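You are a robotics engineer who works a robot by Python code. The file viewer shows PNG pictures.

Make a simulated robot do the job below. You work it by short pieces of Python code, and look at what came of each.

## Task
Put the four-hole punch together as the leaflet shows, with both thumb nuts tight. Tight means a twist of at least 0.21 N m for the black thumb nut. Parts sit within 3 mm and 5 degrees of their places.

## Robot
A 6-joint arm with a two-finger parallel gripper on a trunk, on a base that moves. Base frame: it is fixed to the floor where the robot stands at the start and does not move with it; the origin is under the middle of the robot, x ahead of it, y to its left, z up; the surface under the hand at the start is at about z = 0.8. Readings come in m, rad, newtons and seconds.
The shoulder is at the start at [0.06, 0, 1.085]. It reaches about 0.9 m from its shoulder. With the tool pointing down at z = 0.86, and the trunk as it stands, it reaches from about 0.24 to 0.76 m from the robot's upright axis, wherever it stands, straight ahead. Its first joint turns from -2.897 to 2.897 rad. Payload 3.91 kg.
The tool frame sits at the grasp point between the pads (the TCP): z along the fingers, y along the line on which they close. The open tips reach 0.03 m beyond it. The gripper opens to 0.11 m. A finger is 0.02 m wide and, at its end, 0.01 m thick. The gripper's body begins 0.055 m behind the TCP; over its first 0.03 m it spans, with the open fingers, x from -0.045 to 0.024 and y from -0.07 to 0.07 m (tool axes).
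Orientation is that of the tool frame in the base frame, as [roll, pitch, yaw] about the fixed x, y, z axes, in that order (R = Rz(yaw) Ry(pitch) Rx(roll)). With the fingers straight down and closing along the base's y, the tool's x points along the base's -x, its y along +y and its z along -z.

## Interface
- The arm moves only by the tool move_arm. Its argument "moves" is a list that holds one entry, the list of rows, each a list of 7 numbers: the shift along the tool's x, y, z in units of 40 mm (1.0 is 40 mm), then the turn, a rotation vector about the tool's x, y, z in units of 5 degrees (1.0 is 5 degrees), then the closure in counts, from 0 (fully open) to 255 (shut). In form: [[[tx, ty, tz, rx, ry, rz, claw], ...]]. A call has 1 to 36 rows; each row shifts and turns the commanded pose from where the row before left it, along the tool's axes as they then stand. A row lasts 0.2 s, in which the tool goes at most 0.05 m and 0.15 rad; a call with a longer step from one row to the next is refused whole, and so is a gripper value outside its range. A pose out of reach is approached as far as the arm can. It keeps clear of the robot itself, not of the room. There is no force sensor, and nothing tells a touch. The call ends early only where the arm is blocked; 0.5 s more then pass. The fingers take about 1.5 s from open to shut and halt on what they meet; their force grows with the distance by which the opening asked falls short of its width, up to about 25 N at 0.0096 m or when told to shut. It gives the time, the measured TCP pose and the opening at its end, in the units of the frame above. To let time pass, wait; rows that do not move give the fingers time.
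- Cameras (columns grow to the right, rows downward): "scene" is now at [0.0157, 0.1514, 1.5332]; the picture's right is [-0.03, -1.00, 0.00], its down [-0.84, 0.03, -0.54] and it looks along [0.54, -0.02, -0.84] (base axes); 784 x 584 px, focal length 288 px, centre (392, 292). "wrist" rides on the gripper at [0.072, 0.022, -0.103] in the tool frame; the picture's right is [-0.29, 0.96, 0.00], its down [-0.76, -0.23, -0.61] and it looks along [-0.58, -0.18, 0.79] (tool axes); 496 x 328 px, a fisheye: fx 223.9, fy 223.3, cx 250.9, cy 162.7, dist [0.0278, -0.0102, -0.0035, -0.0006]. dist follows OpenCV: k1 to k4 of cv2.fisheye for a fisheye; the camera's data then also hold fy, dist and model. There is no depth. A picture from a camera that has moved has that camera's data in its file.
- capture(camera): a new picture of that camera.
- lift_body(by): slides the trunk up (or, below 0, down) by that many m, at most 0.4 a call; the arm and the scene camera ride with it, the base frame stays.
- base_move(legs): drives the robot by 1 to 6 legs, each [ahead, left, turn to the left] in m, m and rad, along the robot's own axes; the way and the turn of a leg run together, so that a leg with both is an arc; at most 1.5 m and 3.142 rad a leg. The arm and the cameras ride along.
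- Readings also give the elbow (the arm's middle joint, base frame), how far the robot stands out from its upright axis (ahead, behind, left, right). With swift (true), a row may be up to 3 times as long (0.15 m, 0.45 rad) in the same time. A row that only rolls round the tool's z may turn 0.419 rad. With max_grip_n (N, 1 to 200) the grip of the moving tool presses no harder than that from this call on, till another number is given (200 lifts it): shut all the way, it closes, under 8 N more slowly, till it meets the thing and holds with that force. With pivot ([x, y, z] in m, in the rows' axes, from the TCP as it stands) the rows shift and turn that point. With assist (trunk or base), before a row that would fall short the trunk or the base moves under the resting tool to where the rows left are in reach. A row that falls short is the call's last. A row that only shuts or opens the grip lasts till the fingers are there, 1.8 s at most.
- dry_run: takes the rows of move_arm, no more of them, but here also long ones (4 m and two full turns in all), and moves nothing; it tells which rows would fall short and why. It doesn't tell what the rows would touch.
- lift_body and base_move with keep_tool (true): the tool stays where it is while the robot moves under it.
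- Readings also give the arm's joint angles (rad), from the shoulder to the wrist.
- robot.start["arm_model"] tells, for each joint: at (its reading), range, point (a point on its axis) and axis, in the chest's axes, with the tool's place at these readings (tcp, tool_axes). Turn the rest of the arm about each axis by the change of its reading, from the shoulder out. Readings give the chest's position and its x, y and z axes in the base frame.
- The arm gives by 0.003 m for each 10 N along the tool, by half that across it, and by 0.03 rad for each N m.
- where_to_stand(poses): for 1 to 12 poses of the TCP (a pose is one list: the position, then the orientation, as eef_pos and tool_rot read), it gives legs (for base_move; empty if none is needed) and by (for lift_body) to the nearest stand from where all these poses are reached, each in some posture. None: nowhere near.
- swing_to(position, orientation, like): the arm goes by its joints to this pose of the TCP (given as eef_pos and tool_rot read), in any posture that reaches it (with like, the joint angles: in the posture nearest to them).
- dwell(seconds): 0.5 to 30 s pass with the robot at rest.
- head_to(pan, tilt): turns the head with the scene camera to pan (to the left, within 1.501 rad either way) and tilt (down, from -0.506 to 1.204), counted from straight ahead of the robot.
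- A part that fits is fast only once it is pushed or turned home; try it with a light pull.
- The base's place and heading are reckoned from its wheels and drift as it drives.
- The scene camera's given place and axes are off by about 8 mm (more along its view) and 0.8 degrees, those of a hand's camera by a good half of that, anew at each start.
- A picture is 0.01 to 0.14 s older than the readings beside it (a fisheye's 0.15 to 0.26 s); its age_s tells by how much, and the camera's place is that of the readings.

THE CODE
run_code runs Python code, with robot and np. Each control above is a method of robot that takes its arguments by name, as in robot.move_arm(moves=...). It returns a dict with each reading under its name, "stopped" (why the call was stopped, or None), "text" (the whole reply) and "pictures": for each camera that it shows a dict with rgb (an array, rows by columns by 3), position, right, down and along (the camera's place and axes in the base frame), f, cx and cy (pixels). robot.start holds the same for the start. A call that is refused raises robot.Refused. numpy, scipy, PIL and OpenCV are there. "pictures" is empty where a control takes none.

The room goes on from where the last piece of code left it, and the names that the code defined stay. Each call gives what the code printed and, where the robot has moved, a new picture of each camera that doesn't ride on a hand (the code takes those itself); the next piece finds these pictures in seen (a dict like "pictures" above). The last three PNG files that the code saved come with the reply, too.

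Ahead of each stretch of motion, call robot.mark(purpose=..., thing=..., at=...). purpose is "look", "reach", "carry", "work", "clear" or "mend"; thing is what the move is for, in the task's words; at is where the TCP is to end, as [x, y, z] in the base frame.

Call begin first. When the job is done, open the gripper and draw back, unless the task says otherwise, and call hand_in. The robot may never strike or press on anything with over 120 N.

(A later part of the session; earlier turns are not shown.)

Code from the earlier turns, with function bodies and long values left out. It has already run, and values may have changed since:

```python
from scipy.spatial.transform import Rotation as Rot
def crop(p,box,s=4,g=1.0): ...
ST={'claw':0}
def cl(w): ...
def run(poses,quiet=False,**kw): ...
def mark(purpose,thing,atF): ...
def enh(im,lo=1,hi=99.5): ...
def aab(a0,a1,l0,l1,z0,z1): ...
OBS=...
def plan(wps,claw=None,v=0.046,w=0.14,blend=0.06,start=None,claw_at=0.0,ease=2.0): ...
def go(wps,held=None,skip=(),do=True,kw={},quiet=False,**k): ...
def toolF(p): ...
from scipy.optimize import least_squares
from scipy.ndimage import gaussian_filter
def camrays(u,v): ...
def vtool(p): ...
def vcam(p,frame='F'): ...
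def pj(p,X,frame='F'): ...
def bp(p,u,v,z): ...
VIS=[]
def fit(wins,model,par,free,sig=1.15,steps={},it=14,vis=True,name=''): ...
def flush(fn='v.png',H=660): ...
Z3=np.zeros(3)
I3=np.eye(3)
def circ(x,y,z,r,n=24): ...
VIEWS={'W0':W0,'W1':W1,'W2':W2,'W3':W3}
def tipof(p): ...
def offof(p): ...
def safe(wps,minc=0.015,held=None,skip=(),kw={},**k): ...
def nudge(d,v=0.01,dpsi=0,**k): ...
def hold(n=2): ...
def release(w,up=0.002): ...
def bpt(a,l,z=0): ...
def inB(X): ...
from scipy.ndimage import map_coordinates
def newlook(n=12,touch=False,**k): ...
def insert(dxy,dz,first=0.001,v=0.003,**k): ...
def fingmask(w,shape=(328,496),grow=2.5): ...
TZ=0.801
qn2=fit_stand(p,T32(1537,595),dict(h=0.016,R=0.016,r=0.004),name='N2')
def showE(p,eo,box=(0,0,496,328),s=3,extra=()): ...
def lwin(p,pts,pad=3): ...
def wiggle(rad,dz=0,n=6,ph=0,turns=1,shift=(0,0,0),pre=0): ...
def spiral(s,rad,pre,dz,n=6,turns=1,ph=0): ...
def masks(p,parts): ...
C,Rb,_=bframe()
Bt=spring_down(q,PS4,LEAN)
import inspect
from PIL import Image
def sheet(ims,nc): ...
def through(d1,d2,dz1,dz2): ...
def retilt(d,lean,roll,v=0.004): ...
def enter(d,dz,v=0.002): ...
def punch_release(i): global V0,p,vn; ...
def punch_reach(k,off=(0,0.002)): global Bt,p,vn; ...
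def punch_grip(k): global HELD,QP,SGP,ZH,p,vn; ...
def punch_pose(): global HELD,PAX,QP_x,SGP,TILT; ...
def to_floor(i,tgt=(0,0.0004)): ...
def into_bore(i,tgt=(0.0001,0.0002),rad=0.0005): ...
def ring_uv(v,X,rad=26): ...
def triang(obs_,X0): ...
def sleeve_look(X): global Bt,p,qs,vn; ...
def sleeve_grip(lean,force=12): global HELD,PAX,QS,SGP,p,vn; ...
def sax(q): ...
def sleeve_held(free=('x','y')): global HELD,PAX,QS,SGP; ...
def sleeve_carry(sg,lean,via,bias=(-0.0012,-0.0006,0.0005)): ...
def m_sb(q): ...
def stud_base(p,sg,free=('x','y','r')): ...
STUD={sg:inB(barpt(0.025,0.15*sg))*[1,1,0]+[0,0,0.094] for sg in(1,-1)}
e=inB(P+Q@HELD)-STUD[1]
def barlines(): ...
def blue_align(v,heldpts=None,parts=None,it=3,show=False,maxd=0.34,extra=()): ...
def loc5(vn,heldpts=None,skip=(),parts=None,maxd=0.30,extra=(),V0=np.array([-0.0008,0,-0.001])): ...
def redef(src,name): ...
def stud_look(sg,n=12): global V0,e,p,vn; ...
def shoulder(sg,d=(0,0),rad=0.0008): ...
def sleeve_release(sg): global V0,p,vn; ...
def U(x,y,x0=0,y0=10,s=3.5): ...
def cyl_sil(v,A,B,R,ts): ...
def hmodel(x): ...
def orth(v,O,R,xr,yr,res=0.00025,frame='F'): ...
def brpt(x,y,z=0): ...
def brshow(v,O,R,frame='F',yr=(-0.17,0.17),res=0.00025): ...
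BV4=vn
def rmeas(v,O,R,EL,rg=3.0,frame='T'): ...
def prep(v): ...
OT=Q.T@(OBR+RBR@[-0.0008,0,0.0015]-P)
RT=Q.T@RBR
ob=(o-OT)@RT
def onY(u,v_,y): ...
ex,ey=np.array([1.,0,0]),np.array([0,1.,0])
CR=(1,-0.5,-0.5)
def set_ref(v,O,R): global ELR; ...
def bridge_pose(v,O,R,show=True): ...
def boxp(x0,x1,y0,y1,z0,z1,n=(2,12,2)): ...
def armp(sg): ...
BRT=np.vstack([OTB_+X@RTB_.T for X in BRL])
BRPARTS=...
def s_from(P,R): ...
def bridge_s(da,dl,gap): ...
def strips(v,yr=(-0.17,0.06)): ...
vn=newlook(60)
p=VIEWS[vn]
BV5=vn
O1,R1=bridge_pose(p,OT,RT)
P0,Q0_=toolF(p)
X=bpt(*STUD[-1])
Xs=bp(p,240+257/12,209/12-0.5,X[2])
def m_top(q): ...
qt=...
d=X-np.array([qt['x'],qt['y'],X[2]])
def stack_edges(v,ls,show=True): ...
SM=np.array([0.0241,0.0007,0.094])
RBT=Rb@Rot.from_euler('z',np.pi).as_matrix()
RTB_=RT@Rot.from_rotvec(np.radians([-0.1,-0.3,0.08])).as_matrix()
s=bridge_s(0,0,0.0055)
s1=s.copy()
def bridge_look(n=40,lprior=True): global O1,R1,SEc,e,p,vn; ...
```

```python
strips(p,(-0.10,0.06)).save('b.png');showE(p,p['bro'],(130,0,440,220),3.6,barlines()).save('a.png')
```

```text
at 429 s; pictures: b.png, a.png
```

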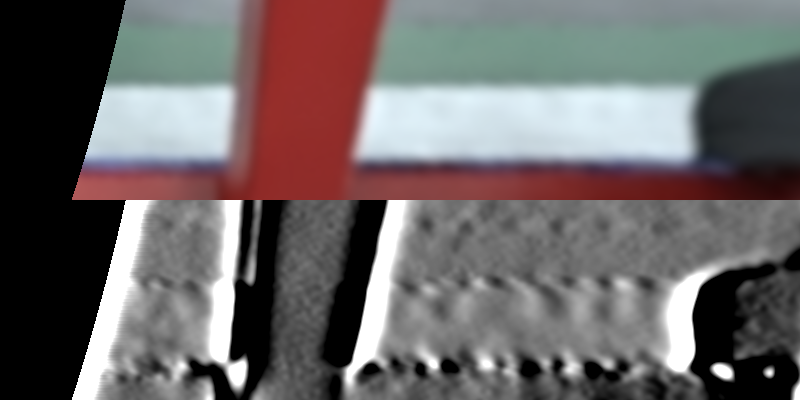

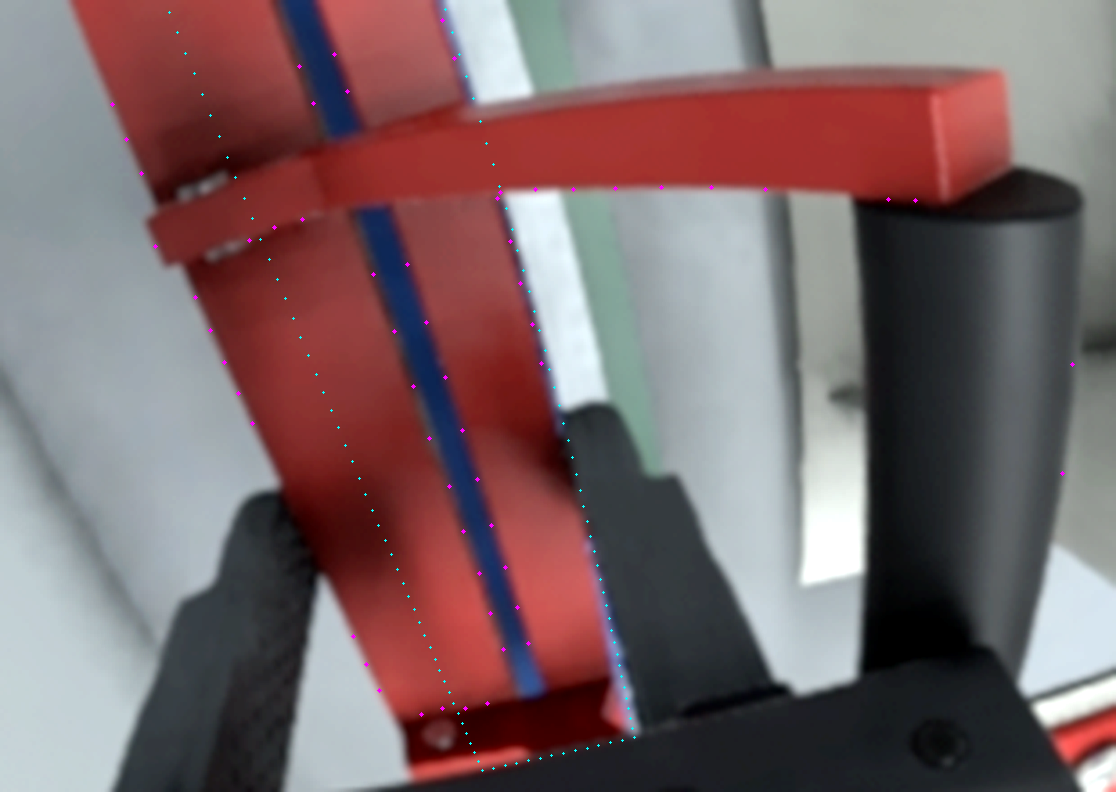

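```python
ELR=[e_ for e_ in ELR if e_[0]!='hd']
v=VIEWS[BV4];EL2=[('ae',np.array([0.0725,y,0.0655]),ey,CR) for y in(0.056,0.0585)];M=rmeas(v,OT,RT,EL2,6.0);o,Rc=vcam(v,'T')
for (nm,X,t,ch),m in zip(EL2,M):
    W_=OT+RT@X;d=Rc@camrays(np.array(m[0][0]),np.array(m[0][1]));ELR.append((nm,(o+d*((W_-o)@d)/(d@d)-OT)@RT,t,ch));print(m[0],ELR[-1][1])
src=inspect.getsource(stack_edges).replace("out=np.array(out);c=","if len(out)<4: continue\n        out=np.array(out);c=");redef(src,'stack_edges')
def comb(v,lr,ar=(-0.0262,-0.0225),show=True):
    im,xs,ys=orth(v,bpt(0,0,0.0073),Rb,ar,lr,0.0002);g=im.mean(2).mean(0);g=g/gaussian_filter(g,20,mode='nearest')-1;w=np.hanning(len(g))**0.5
    z=np.sum(-g*w*np.exp(2j*np.pi*(ys+0.0001)/0.00995))/w.sum();off=np.angle(z)/2/np.pi*9.95
    if show: print('comb',lr,'offset %.2f amp %.4f'%(off,abs(z)))
    return off,abs(z)
def bridge_loc(v,lc=-0.0006,zc=-0.001):
    global e,O1,R1,SEc
    prep(v);masks(v,BRPARTS);O1,R1=bridge_pose(v,OT,RT)
    P0,Q0_=toolF(v);v['tool']=(P0+[0,lc,zc],Q0_)
    ls=[l for l in np.arange(-0.074,0.05,0.003)]
    for it in range(2):
        SEc=stack_edges(v,ls,False);pts=SEc['plate'][0]-[-0.0276,0];c=np.polyfit(pts[:,1]+0.02,pts[:,0],1,w=1/(1+(pts[:,0]-np.median(pts[:,0]))**2/0.0005**2))
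        P,Q=vtool(v);Rz=Rot.from_euler('z',c[0]).as_matrix();pv_=bpt(-0.0276,-0.02);v['tool']=(pv_+Rz@(P-pv_)-Rb[:,0]*c[1],Rz@Q)
    SEc=stack_edges(v,ls);P,Q=vtool(v)
    e=np.array([inB(P+Q@(O1+R1@[0.00015,-0.15*sg,-0.008]))-SM-[0,0.15*sg,0] for sg in(1,-1)])
    print('hole-stud L,R',(e*1000).round(2).tolist(),'tip-cmd',(offof(v)*1000).round(2),'corr',((P-P0)*1000).round(2),'yawcorr %.2f'%np.degrees(Rot.from_matrix(Q@Q0_.T).as_rotvec()[2]))
bridge_loc(p);comb(p,(-0.022,0.033));comb(p,(-0.074,-0.056))
comb(VIEWS[BV5],(-0.085,-0.015));comb(VIEWS[BV5],(0.008,0.033))
for k,lr in (('W155',(-0.06,0.03)),('W143',(-0.145,-0.055)),('W165',(0,0.1)),('W197',(-0.145,-0.07)),('W192',(-0.145,-0.07)),('W194',(-0.145,-0.07)),('W160',(0,0.1))): print(k,end=' ');comb(VIEWS[k],lr)
```

```text
[410.1615  38.0232] [0.0725 0.056  0.0655]
[409.5382  29.5015] [0.0725 0.0585 0.0655]
in tool [ 1.76 -8.16 23.15] d [ 0.15 -0.04 -0.29] rot [ 0.04 -0.01 -0.03] rms 0.38
plate 22 a@0 -27.60 a@-60 -27.60 yaw 0.00 sd 0.05 l range -74.0 31.0
base 26 a@0 -41.92 a@-60 -42.00 yaw -0.08 sd 0.62 l range -71.0 49.0
hole-stud L,R [[-0.88, -1.42, 4.02], [0.23, -1.42, 3.51]] tip-cmd [-1.82 -2.33 -1.49] corr [ 0.12 -0.56 -1.  ] yawcorr 0.05
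comb (-0.022, 0.033) offset 0.49 amp 0.0057
comb (-0.074, -0.056) offset 1.12 amp 0.0044
comb (-0.085, -0.015) offset 1.51 amp 0.0066
comb (0.008, 0.033) offset 2.86 amp 0.0055
W155 comb (-0.06, 0.03) offset 0.05 amp 0.0125
W143 comb (-0.145, -0.055) offset 0.29 amp 0.0134
W165 comb (0, 0.1) offset -0.70 amp 0.0127
W197 comb (-0.145, -0.07) offset 0.76 amp 0.0139
W192 comb (-0.145, -0.07) offset -0.76 amp 0.0060
W194 comb (-0.145, -0.07) offset -0.57 amp 0.0057
W160 comb (0, 0.1) offset 0.22 amp 0.0064
at 429 s; pictures: none, as the robot has not moved
```

```python
def bridge_look(n=30,**k):
    global vn,p
    vn=newlook(n);p=VIEWS[vn];bridge_loc(p,**k);comb(p,(-0.022,0.033));comb(p,(-0.074,-0.056))
nudge(Rb@[0.0003,0.0009,-0.001],dpsi=-0.2,v=0.004,quiet=True);run(hold(1),quiet=True);bridge_look()
```

```text
in tool [ 1.65 -8.15 23.16] d [ 0.16 -0.15 -0.3 ] rot [ 0.01  0.16 -0.02] rms 0.36
plate 22 a@0 -27.60 a@-60 -27.60 yaw -0.00 sd 0.04 l range -74.0 31.0
base 26 a@0 -41.98 a@-60 -41.83 yaw 0.15 sd 0.66 l range -71.0 49.0
hole-stud L,R [[0.83, -1.01, 3.95], [-0.74, -1.0, 3.13]] tip-cmd [-1.72 -2.86 -0.68] corr [-1.19 -0.66 -1.  ] yawcorr -0.00
comb (-0.022, 0.033) offset 0.62 amp 0.0046
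comb (-0.074, -0.056) offset 0.85 amp 0.0070
at 430 s; pictures: scene
```

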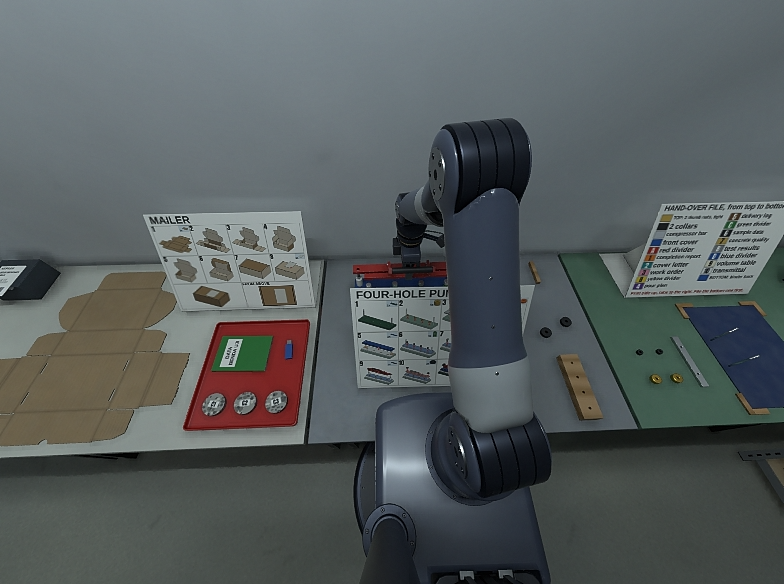

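```python
nudge(Rb@[0.0,0.0012,-0.0008],dpsi=0.17,v=0.004,quiet=True);run(hold(1),quiet=True);bridge_look()
```

```text
in tool [ 1.67 -8.15 23.19] d [ 0.16 -0.13 -0.33] rot [ 0.03  0.17 -0.02] rms 0.36
plate 22 a@0 -27.60 a@-60 -27.60 yaw -0.00 sd 0.08 l range -71.0 34.0
base 25 a@0 -41.97 a@-60 -41.53 yaw 0.42 sd 0.61 l range -68.0 49.0
hole-stud L,R [[0.96, 1.11, 3.05], [-0.41, 1.11, 2.7]] tip-cmd [-1.54 -1.92 -0.54] corr [-0.15 -0.52 -1.  ] yawcorr 0.11
comb (-0.022, 0.033) offset 1.69 amp 0.0041
comb (-0.074, -0.056) offset 1.79 amp 0.0075
at 431 s; pictures: scene
```

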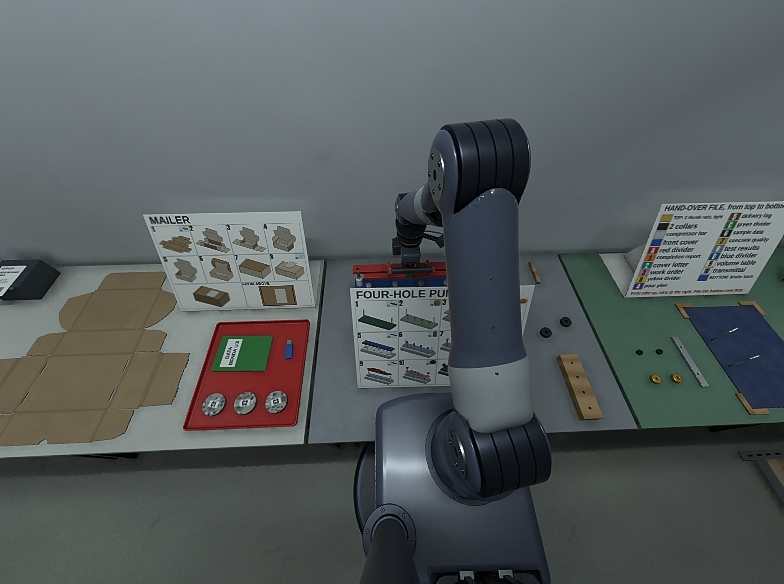

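```python
s=ST['s'].copy();s[:3]+=Rb@[-0.0002,0.0002,-0.001];s[3]+=0.15;po=plan([s],ease=0)[0]
po2,s2=spiral(s,0.0006,0.004,0.002,turns=1.34);r=run(po+po2,quiet=True);ST['s']=s2;bridge_look()
```

```text
in tool [ 1.76 -8.14 23.14] d [ 0.17 -0.04 -0.28] rot [ 0.04  0.   -0.  ] rms 0.38
plate 21 a@0 -27.60 a@-60 -27.60 yaw -0.00 sd 0.04 l range -71.0 28.0
base 26 a@0 -42.04 a@-60 -41.39 yaw 0.61 sd 0.35 l range -68.0 49.0
hole-stud L,R [[-0.27, 0.32, -4.74], [-0.62, 0.32, -5.14]] tip-cmd [-1.99 -2.86 -1.41] corr [ 0.47 -0.62 -1.  ] yawcorr -0.06
comb (-0.022, 0.033) offset 0.36 amp 0.0048
comb (-0.074, -0.056) offset 0.18 amp 0.0144
at 433 s; pictures: scene
```

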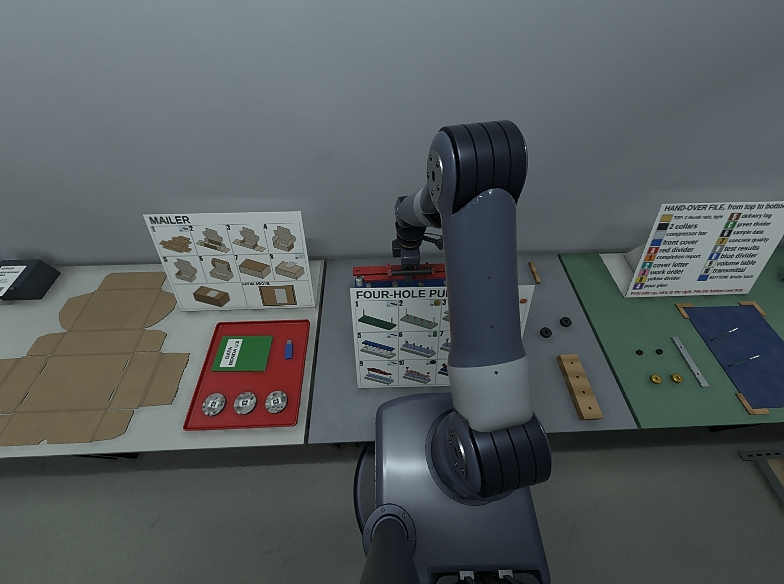

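```python
insert((Rb@[0.0003,0,0])[:2],0.0125,first=0.002,v=0.004);run(hold(1),quiet=True);bridge_look()
```

```text
in tool [ 1.75 -8.15 23.03] d [ 0.15 -0.05 -0.17] rot [-0.03 -0.15  0.02] rms 0.38
plate 19 a@0 -27.60 a@-60 -27.60 yaw 0.00 sd 0.06 l range -68.0 25.0
base 26 a@0 -41.88 a@-60 -41.33 yaw 0.52 sd 0.86 l range -68.0 46.0
hole-stud L,R [[-1.13, 1.78, -16.59], [-1.32, 1.78, -17.52]] tip-cmd [-3.13 -1.47 -1.14] corr [-1.39 -0.59 -1.  ] yawcorr 0.10
comb (-0.022, 0.033) offset 2.28 amp 0.0100
comb (-0.074, -0.056) offset 2.29 amp 0.0104
at 435 s; pictures: scene
```

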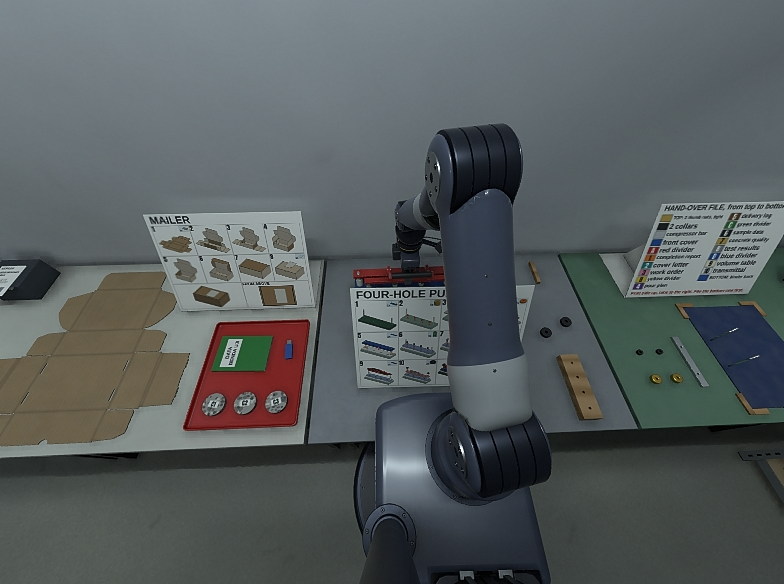

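```python
s=ST['s'].copy();s[:3]+=Rb@[0.001,0,-0.0015];po=plan([s],ease=0)[0]
po2,s2=spiral(s,0.0007,0.004,0.002,turns=1.34);r=run(po+po2,quiet=True);ST['s']=s2;bridge_look()
```

```text
in tool [ 1.72 -8.11 23.01] d [ 0.2  -0.08 -0.15] rot [-0.95 -0.1   0.1 ] rms 0.29
plate 20 a@0 -27.60 a@-60 -27.60 yaw -0.00 sd 0.03 l range -71.0 22.0
base 26 a@0 -41.73 a@-60 -41.40 yaw 0.32 sd 0.56 l range -68.0 43.0
hole-stud L,R [[-0.9, 0.64, -20.18], [0.26, 0.74, -27.73]] tip-cmd [-3.12 -2.75 -0.54] corr [-1.23 -0.64 -1.  ] yawcorr 0.02
comb (-0.022, 0.033) offset 0.30 amp 0.0170
comb (-0.074, -0.056) offset 0.18 amp 0.0184
at 437 s; pictures: scene
```

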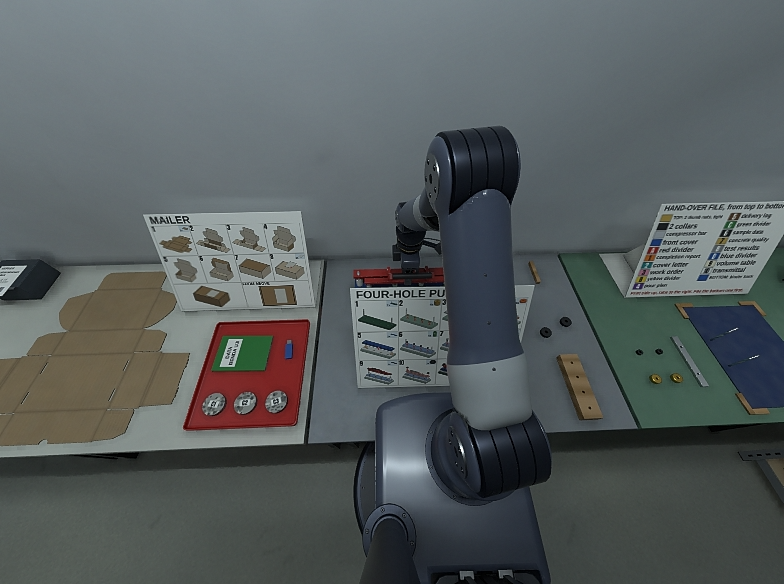

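```python
nudge(Rb@[0.0008,-0.0001,0],dpsi=-0.45,v=0.004,quiet=True);run(hold(1),quiet=True);bridge_look()
```

```text
in tool [ 1.82 -8.1  23.04] d [ 0.21  0.01 -0.17] rot [-1.45 -0.24  0.13] rms 0.32
plate 19 a@0 -27.60 a@-60 -27.60 yaw -0.00 sd 0.06 l range -68.0 22.0
base 26 a@0 -41.92 a@-60 -41.55 yaw 0.36 sd 0.51 l range -68.0 46.0
hole-stud L,R [[-0.12, 1.05, -16.69], [0.72, 1.23, -26.89]] tip-cmd [-3.3  -2.17  1.71] corr [ 1.21 -0.54 -1.  ] yawcorr 0.01
comb (-0.022, 0.033) offset 1.88 amp 0.0140
comb (-0.074, -0.056) offset 1.18 amp 0.0169
at 438 s; pictures: scene
```

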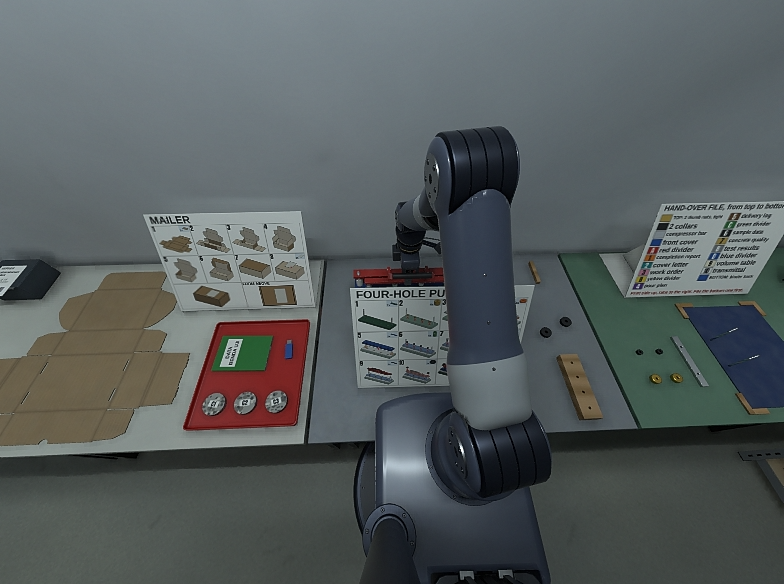

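```python
mark('mend','red bridge',bpt(0.016,0,0.1))
ST['s'][3]-=0.3;wiggle(0.0009,dz=0,turns=1.34,shift=Rb@[0.0005,0,0],pre=0.0005);run(hold(1),quiet=True);bridge_look()
```

```text
in tool [ 1.84 -8.11 23.05] d [ 0.2   0.04 -0.19] rot [-1.66 -0.3   0.2 ] rms 0.32
plate 20 a@0 -27.60 a@-60 -27.60 yaw 0.00 sd 0.06 l range -71.0 22.0
base 25 a@0 -41.87 a@-60 -41.59 yaw 0.27 sd 0.58 l range -68.0 43.0
hole-stud L,R [[-0.23, 0.3, -17.71], [0.74, 0.46, -27.4]] tip-cmd [-3.81 -2.95  1.44] corr [ 0.65 -0.56 -1.  ] yawcorr 0.02
comb (-0.022, 0.033) offset 1.26 amp 0.0179
comb (-0.074, -0.056) offset 0.87 amp 0.0169
at 440 s; pictures: scene
```

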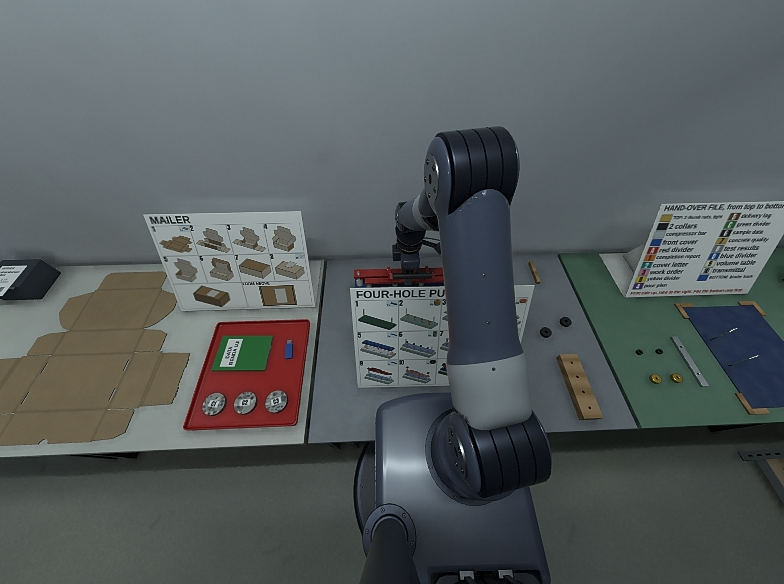

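```python
mark('carry','red bridge',bpt(0.016,0,0.095))
s=ST['s'].copy();s[:3]+=Rb@[-0.0007,0,-0.003];s[3]+=0.25;go([s],v=0.0015,ease=0,quiet=True);run(hold(1),quiet=True);bridge_look();print(Rot.from_matrix(toolF(p)[1]@ST['R'].T).as_rotvec(degrees=True))
```

```text
in tool [ 1.86 -8.09 23.02] d [ 0.22  0.06 -0.16] rot [-1.67 -0.4   0.21] rms 0.32
plate 18 a@0 -27.60 a@-60 -27.60 yaw 0.00 sd 0.06 l range -71.0 19.0
base 25 a@0 -41.86 a@-60 -41.64 yaw 0.21 sd 0.55 l range -68.0 43.0
hole-stud L,R [[-0.45, -0.33, -18.75], [0.6, -0.19, -28.03]] tip-cmd [-3.24 -3.55  3.51] corr [-0.05 -0.67 -1.  ] yawcorr -0.09
comb (-0.022, 0.033) offset 0.29 amp 0.0168
comb (-0.074, -0.056) offset -0.22 amp 0.0115
[0.1929 0.2434 0.7433]
at 441 s; pictures: scene
```

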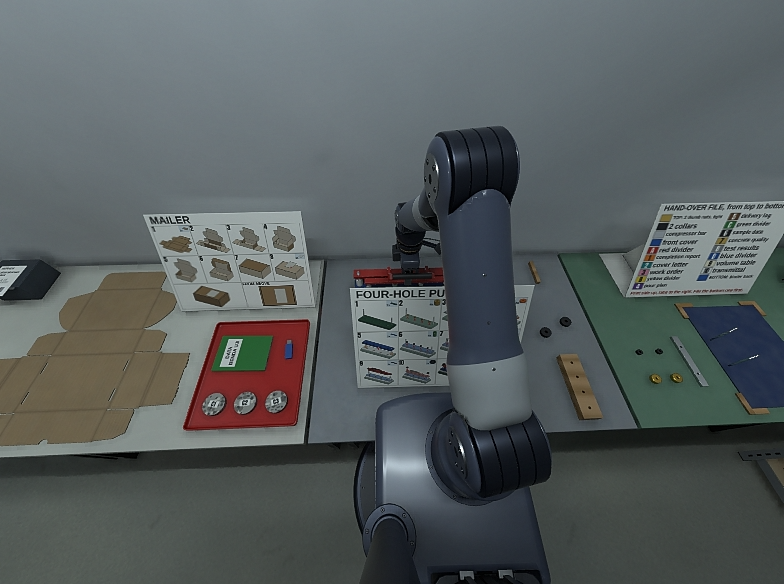

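```python
sl=[]
for nm in ('bf','bb','pf','pb'):
    X=np.array([e_[1] for e_ in ELR if e_[0]==nm]);X=X[:,:2]+ (X[:,:2]-ob[:2])*(X[:,2:]/(ob[2]-X[:,2:]));c=np.polyfit(X[:,1],X[:,0],1);print(nm,'slope deg %.2f x0 %.2f'%(np.degrees(c[0]),c[1]*1000),(X[:,0]*1000).round(2));sl.append(c)
brshow(p,O1,R1,'T',yr=(-0.085,0.085),res=0.000125).save('b.png')
```

```text
bf slope deg 0.32 x0 -16.78 [-16.61 -16.55 -16.61 -16.56 -16.46 -16.39 -16.39 -16.38 -16.95 -17.06 -17.02]
bb slope deg 0.15 x0 11.36 [11.34 11.43 11.28 11.24 11.41 11.28 11.28 11.41 11.37 11.65 11.66]
pf slope deg 0.42 x0 16.87 [16.33 16.59 16.74 16.84 17.   17.11 17.11 17.13 17.17 17.28 17.26]
pb slope deg 0.34 x0 32.75 [32.92 32.89 32.95 33.03 32.89 33.18 33.24]
at 441 s; pictures: b.png
```

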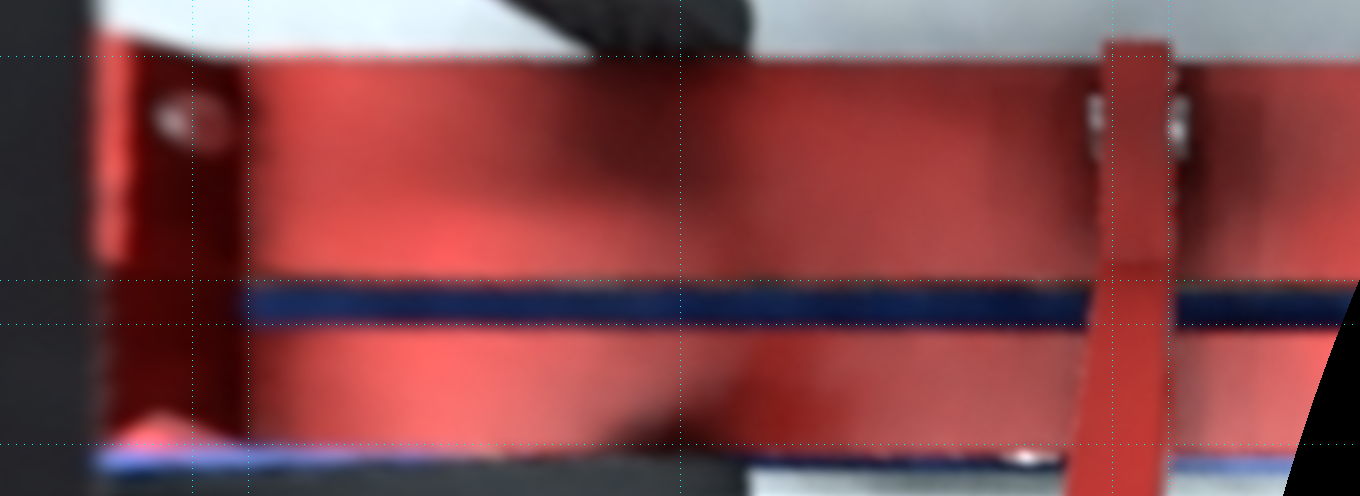

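```python
src=inspect.getsource(bridge_loc).replace("R1@[0.00015,-0.15*sg,-0.008]","R1@[0.00015-0.0008*sg-0.0007,-0.15*sg,-0.008]");redef(src,'bridge_loc')
mark('mend','red bridge',bpt(0.016,0,0.1))
nudge(Rb@[-0.0016,0,0.0045],dpsi=0.9,v=0.004,quiet=True);run(hold(1),quiet=True);bridge_look();print(Rot.from_matrix(toolF(p)[1]@ST['R'].T).as_rotvec(degrees=True))
```

```text
in tool [ 1.83 -8.12 23.11] d [ 0.19  0.03 -0.25] rot [-1.65 -0.21  0.19] rms 0.34
plate 20 a@0 -27.60 a@-60 -27.60 yaw 0.00 sd 0.05 l range -71.0 22.0
base 26 a@0 -41.94 a@-60 -41.63 yaw 0.30 sd 0.49 l range -68.0 43.0
hole-stud L,R [[0.54, 0.64, -16.93], [0.53, 0.77, -26.11]] tip-cmd [-1.98 -2.57  0.98] corr [ 0.27 -0.6  -1.  ] yawcorr -0.01
comb (-0.022, 0.033) offset 1.27 amp 0.0155
comb (-0.074, -0.056) offset 0.53 amp 0.0166
[ 0.1894  0.3225 -0.1125]
at 443 s; pictures: scene
```

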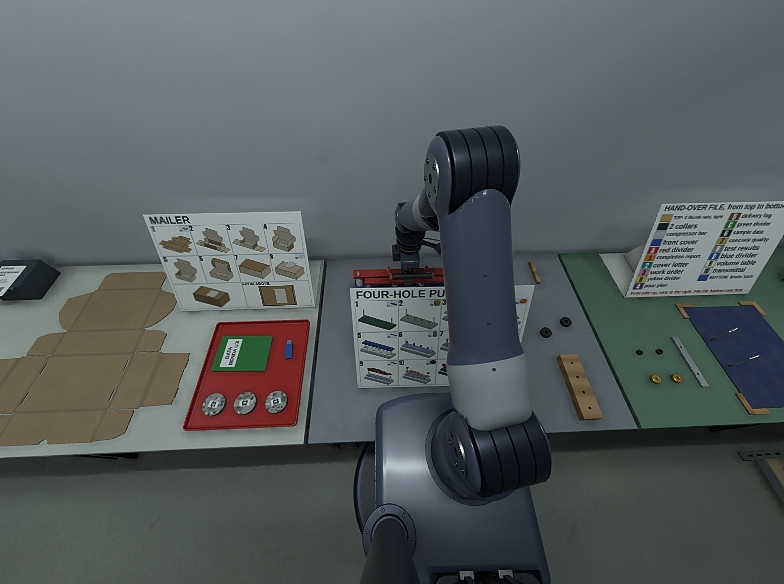

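```python
s=ST['s'].copy();s[:3]+=Rb@[-0.0007,0,0];po=plan([s],ease=0)[0]
po2,s2=spiral(s,0.0006,0.0035,0.0015,turns=1.34,ph=np.pi);r=run(po+po2,quiet=True);ST['s']=s2;bridge_look();print(Rot.from_matrix(toolF(p)[1]@ST['R'].T).as_rotvec(degrees=True))
```

```text
in tool [ 1.74 -8.1  22.95] d [ 0.21 -0.06 -0.09] rot [-0.85 -0.2   0.12] rms 0.28
plate 19 a@0 -27.60 a@-60 -27.60 yaw 0.00 sd 0.06 l range -71.0 19.0
base 24 a@0 -41.86 a@-60 -41.55 yaw 0.29 sd 0.48 l range -68.0 40.0
hole-stud L,R [[0.42, 0.96, -25.9], [0.4, 0.97, -28.89]] tip-cmd [-1.39 -2.26 -0.07] corr [ 0.75 -0.75 -1.  ] yawcorr -0.25
comb (-0.022, 0.033) offset 0.06 amp 0.0200
comb (-0.074, -0.056) offset 0.92 amp 0.0126
[-0.1913  0.2488  0.1918]
at 445 s; pictures: scene
```

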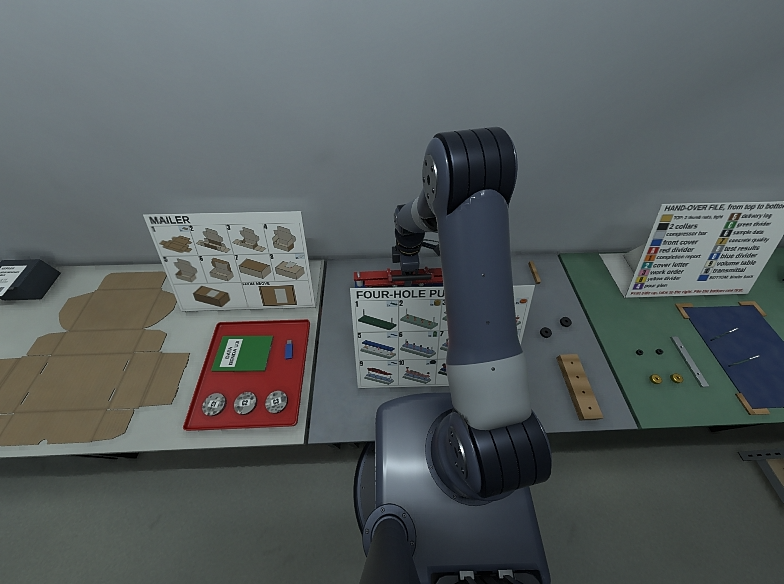

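```python
mark('carry','red bridge',bpt(0.016,0,0.095))
insert((Rb@[-0.0003,-0.0003,0])[:2],0.003,first=0.001,v=0.0015);run(hold(1),quiet=True);bridge_look();print(Rot.from_matrix(toolF(p)[1]@ST['R'].T).as_rotvec(degrees=True))
```

```text
in tool [ 1.77 -8.1  22.87] d [ 0.21 -0.03 -0.01] rot [-0.35 -0.36  0.09] rms 0.30
plate 19 a@0 -27.60 a@-60 -27.60 yaw 0.00 sd 0.07 l range -71.0 19.0
base 24 a@0 -41.90 a@-60 -41.78 yaw 0.12 sd 0.45 l range -68.0 40.0
hole-stud L,R [[0.07, 0.93, -27.1], [0.54, 0.93, -27.75]] tip-cmd [-1.2  -1.91  2.82] corr [ 0.51 -0.64 -1.  ] yawcorr -0.08
comb (-0.022, 0.033) offset 0.36 amp 0.0186
comb (-0.074, -0.056) offset 1.19 amp 0.0121
[-0.1384  0.1769  0.1502]
at 446 s; pictures: scene
```

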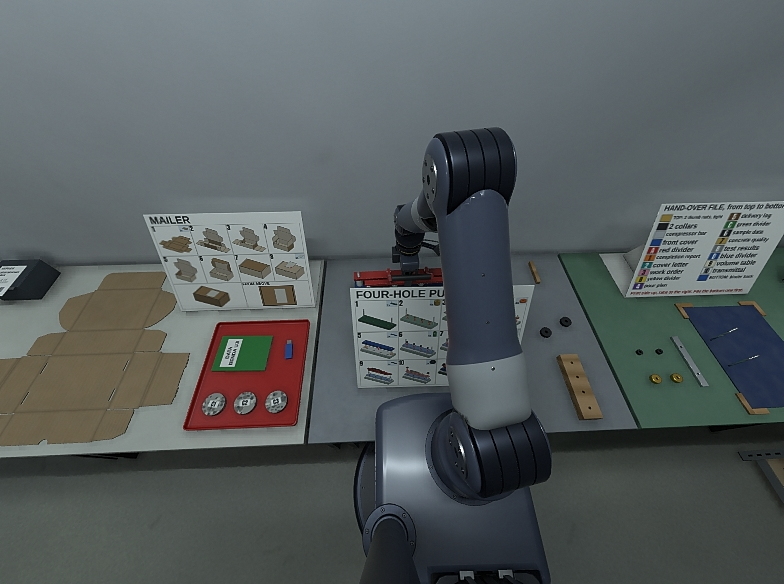

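```python
mark('clear','red bridge',bpt(0.016,0,0.19))
r=release(0.057,up=0.004);run(hold(1),quiet=True)
vn=newlook(20);p=VIEWS[vn];bridge_loc(p)
sheet([enh(crop(VIEWS['W199'],(115,160,175,215),8,0.7)),enh(crop(VIEWS['W189'],(40,70,160,155),5,0.7)),enh(crop(VIEWS['W135'],(225,180,285,225),8,0.7)),enh(crop(VIEWS['W44'],(85,190,135,240),8,0.7))],2).save('a.png')
```

```text
in tool [ 0.76 -7.56 23.22] d [ 0.75 -1.05 -0.36] rot [ 0.17  2.03 -0.07] rms 0.33
plate 18 a@0 -27.60 a@-60 -27.60 yaw 0.00 sd 0.06 l range -71.0 16.0
base 24 a@0 -41.82 a@-60 -41.51 yaw 0.30 sd 0.53 l range -68.0 37.0
hole-stud L,R [[-0.01, -0.36, -27.57], [-0.42, -0.36, -27.58]] tip-cmd [-1.41 -4.16 -1.01] corr [ 0.9  -0.56 -1.  ] yawcorr -0.00
at 448 s; pictures: scene, a.png
```

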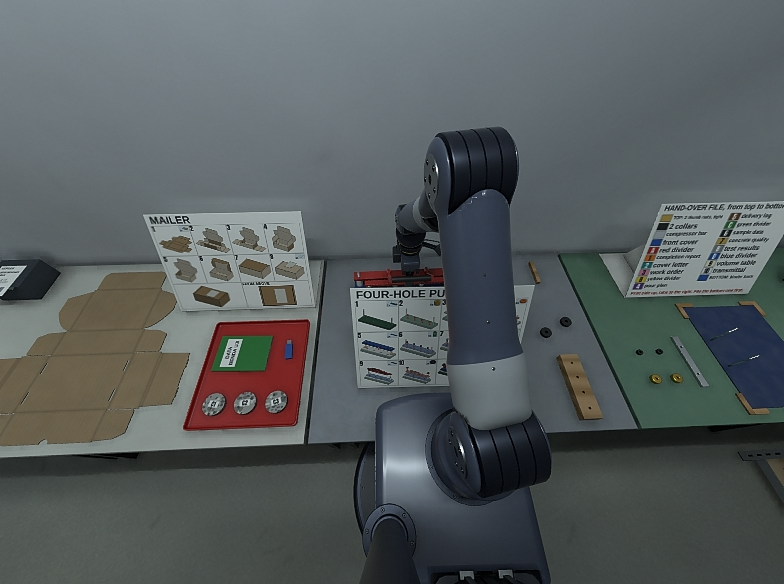

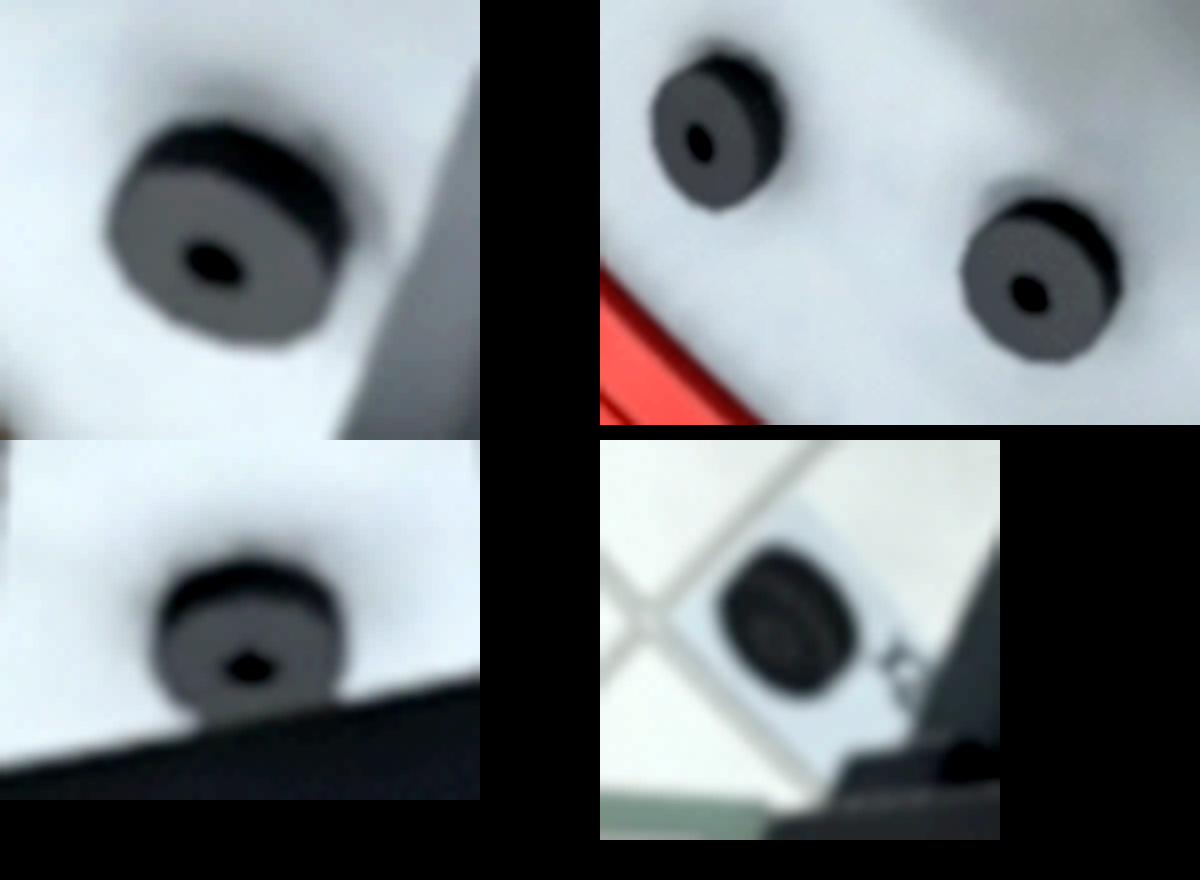

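```python
OBT=bpt(SM[0],SM[1],0.072)
def brT(x,y,z=0): return OBT+RBT@np.array([x,y,z])
def obox(x0,x1,y0,y1,z0,z1): return (brT((x0+x1)/2,(y0+y1)/2,(z0+z1)/2),np.array([x1-x0,y1-y0,z1-z0])/2,RBT)
OBS['beam']=obox(-0.017,0.033,-0.165,0.165,-0.008,0.0005);OBS['handle']=obox(0.058,0.078,-0.062,0.062,0.06,0.08)
for sg in(1,-1):
    y0,y1=sorted((0.054*sg,0.061*sg))
    for j,(x0,x1,z1) in enumerate(((-0.015,0.012,0.013),(0.012,0.028,0.034),(0.028,0.044,0.054),(0.044,0.075,0.075))): OBS['arm%d_%d'%(sg,j)]=obox(x0,x1,y0,y1,0,z1)
N1=np.array([0.502,-0.3855,TZ]);N2=np.array([0.536,-0.458,TZ])
for k,X in (('N1',N1),('N2',N2)): OBS[k]=aab(X[0]-0.015,X[0]+0.015,X[1]-0.015,X[1]+0.015,TZ,TZ+0.013)
s0=ST['s'].copy();mark('reach','black thumb nut',(N1[0],N1[1],0.833))
wps=[(s0[0]+0.002,s0[1],0.945,92,0,0),(0.69,-0.06,0.975,75,0,0),(0.665,-0.31,0.95,25,0,0),(N1[0]+0.01,N1[1]-0.002,0.88,0,0,0),(N1[0],N1[1],0.832,0,0,0)]
r=safe(wps,minc=0.002,blend=[0.02,0.06,0.08,0.035],claw=cl(0.044),claw_at=0.3,skip=(('fing','beam'),));run(hold(1),quiet=True)
vn=newlook(16);p=VIEWS[vn];print(vn,tipof(p),offof(p))
showE(p,[],(195,60,305,170),9,[circ(N1[0],N1[1],TZ+0.01,0.015)]).save('a.png')
```

```text
rows 16 ik 0.0000 lim 1.01 fing/handle 7@0, fing/arm1_3 13@2, fing/arm1_2 15@2, body/handle 19@0
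t 451.8 meas [ 0.501  -0.3842  0.8628] err mm [-1.   1.3  0.8] rot err [ 0.21 -0.06  0.44] open 0.0438 q [0.796, 1.021, 0.0, 1.515, 0.005, 0.609, -0.806]
W218 [ 0.5002 -0.3852  0.8324] [-0.0018  0.0003  0.0004]
at 452 s; pictures: scene, a.png
```

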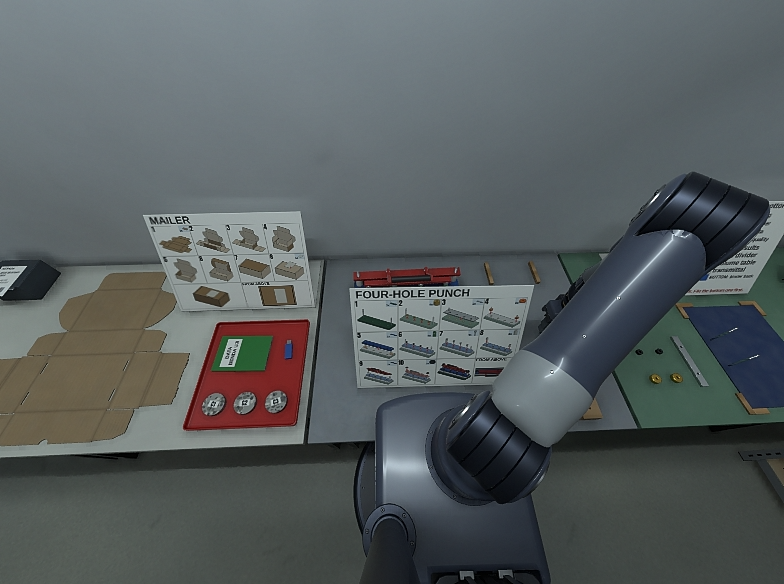

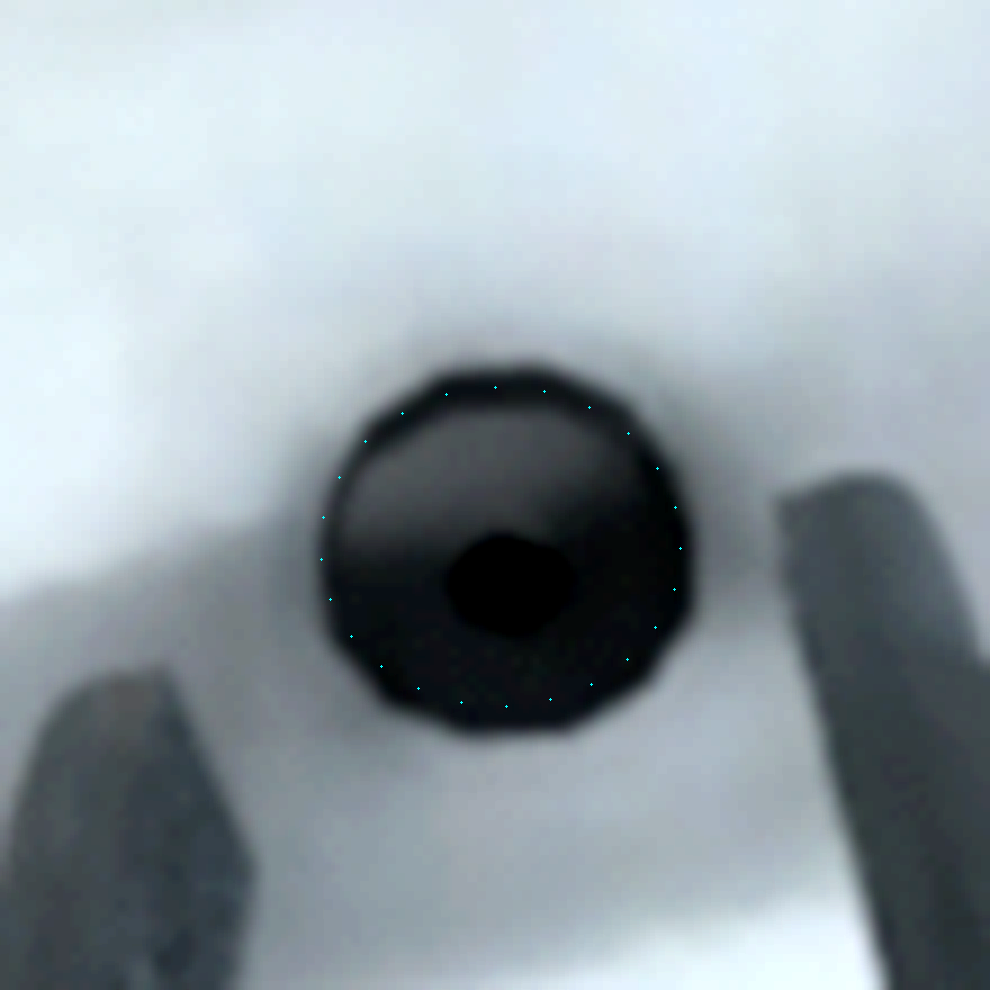

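```python
from scipy.spatial import ConvexHull
def nut_sil(v,uc,r0=(12,30),angs=None):
    prep(v);g=sum(v['_sp'])/3;out=[];fm=fingmask(v['w'],grow=3)
    for th in (np.arange(0,360,5) if angs is None else angs):
        rs=np.arange(*r0,0.1);d=np.array([np.cos(np.radians(th)),np.sin(np.radians(th))]);S=uc+rs[:,None]*d;pr=map_coordinates(g,[S[:,1],S[:,0]],order=3,prefilter=False);gr=np.gradient(pr);k=gr.argmax();w=np.clip(gr-0.5*gr[k],0,None)*(np.abs(rs-rs[k])<2);u=uc+d*(w@rs)/w.sum()
        if fm[int(u[1]),int(u[0])] and gr[k]>0.15: out.append(u)
    return np.array(out)
def poly(q,z): th=np.radians(q['ph']+np.arange(12)*30);return np.c_[q['x']+q['R']*np.cos(th),q['y']+q['R']*np.sin(th),np.full(12,z)]
def nut_fit(v,Up,q,free,frame='F',sgn=1):
    def f(x):
        qq=dict(q);qq.update(zip(free,x));u=pj(v,np.vstack([poly(qq,qq['z']),poly(qq,qq['z']+sgn*qq['h'])]),frame);E=ConvexHull(u).equations;return (Up@E[:,:2].T+E[:,2]).max(1)
    best=None
    for ph in ((q['ph'],q['ph']+10,q['ph']+20) if 'ph' in free else (q['ph'],)):
        s=least_squares(f,[ph if k=='ph' else q[k] for k in free],x_scale=[3 if k=='ph' else 1e-3 for k in free],loss='soft_l1',f_scale=0.2)
        if best is None or s.cost<best.cost: best=s
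    q=dict(q);q.update(zip(free,best.x));q['ph']%=30;print({k:round(float(q[k]*(1 if k=='ph' else 1000)),2) for k in free},'rms %.2f n %d'%(np.sqrt(np.mean(best.fun**2)),len(Up)));return q
Up=nut_sil(p,np.array([251.,121.]));qn=nut_fit(p,Up,dict(x=N1[0],y=N1[1],z=TZ,h=0.011,R=0.015,ph=0),['x','y','h','R','ph'])
for k in ('W189','W199'):
    v=VIEWS[k];uc=pj(v,[qn['x'],qn['y'],TZ+0.005]);nut_fit(v,nut_sil(v,uc,(8,24)),qn,['x','y','h','R','ph'])
im=np.array(crop(p,(225,95,280,150),16,0.45));Image.fromarray(im).save('a.png')
```

```text
{'x': 505.04, 'y': -385.86, 'h': 9.19, 'R': 16.29, 'ph': 2.18} rms 0.14 n 72
{'x': 505.89, 'y': -382.77, 'h': 9.94, 'R': 15.97, 'ph': 2.91} rms 0.17 n 72
{'x': 498.49, 'y': -388.72, 'h': 10.22, 'R': 15.9, 'ph': 3.93} rms 0.44 n 72
at 452 s; pictures: a.png
```

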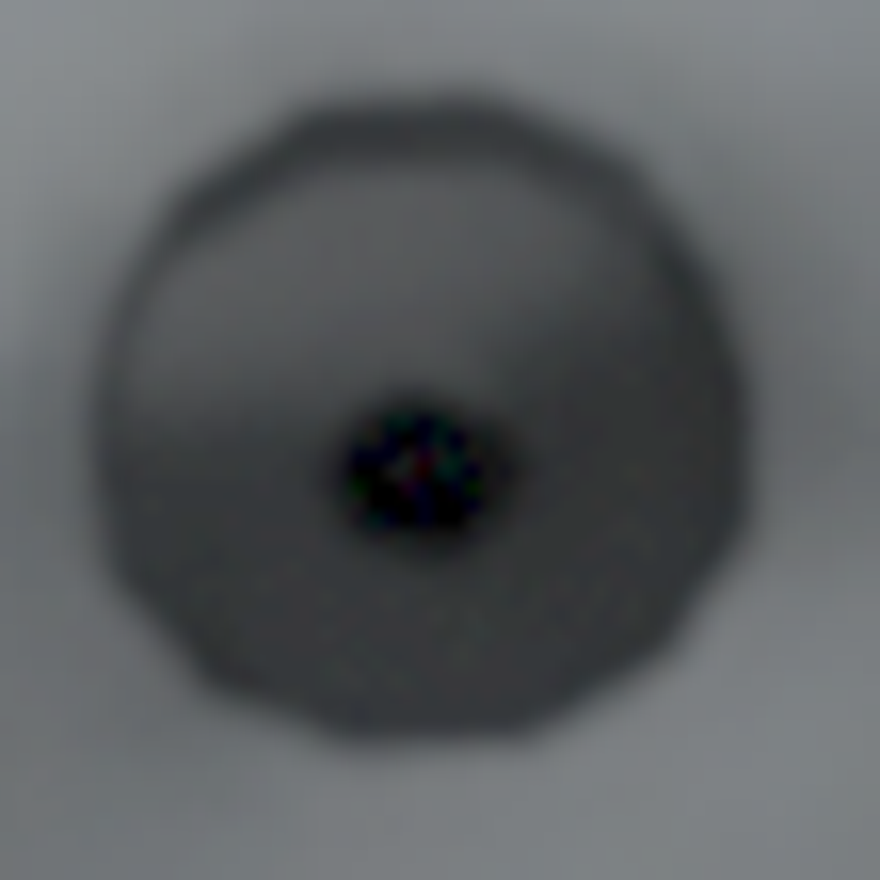

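```python
NUT=dict(R=0.016,h=0.010);del OBS['N1']
def nut_down(qn,psi):
    global vn,p,Bt,qn2
    r=safe([(qn['x']+0.0005,qn['y']+0.0003,0.8035,psi,0,0)],minc=0.002,v=0.012,w=0.08);run(hold(1),quiet=True)
    vn=newlook(16);p=VIEWS[vn];uc=pj(p,[qn['x'],qn['y'],TZ+0.005]);Up=nut_sil(p,uc,(16,34));qn2=nut_fit(p,Up,dict(qn,**NUT),['x','y','z','ph'])
    P,Q=vtool(p);Bt=Q.T@(np.array([qn2['x'],qn2['y'],qn2['z']])-P);print('nut foot in tool',(Bt*1000).round(2),tipof(p),offof(p))
    showE(p,[dict(u=u) for u in Up],(195,70,305,170),9,[poly(qn2,qn2['z']),poly(qn2,qn2['z']+0.01)]).save('a.png')
nut_down(qn,17.3)
```

```text
rows 6 ik 0.0000 lim 0.96 fing/N2 28@5, fing/rack 65@0, fore/leaflet 69@5, body/N2 74@5
t 453.8 meas [ 0.5068 -0.3856  0.8326] err mm [ 1.2 -0.1 -0.9] rot err [0.11 0.15 0.38] open 0.0438 q [0.787, 1.096, 0.0, 1.477, 0.002, 0.571, -1.098]
{'x': 504.77, 'y': -384.45, 'z': 803.56, 'ph': 2.77} rms 1.09 n 58
nut foot in tool [ 0.22  1.9  29.87] [ 0.5056 -0.3862  0.8034] [ 0.     -0.0006 -0.0001]
at 454 s; pictures: scene, a.png
```

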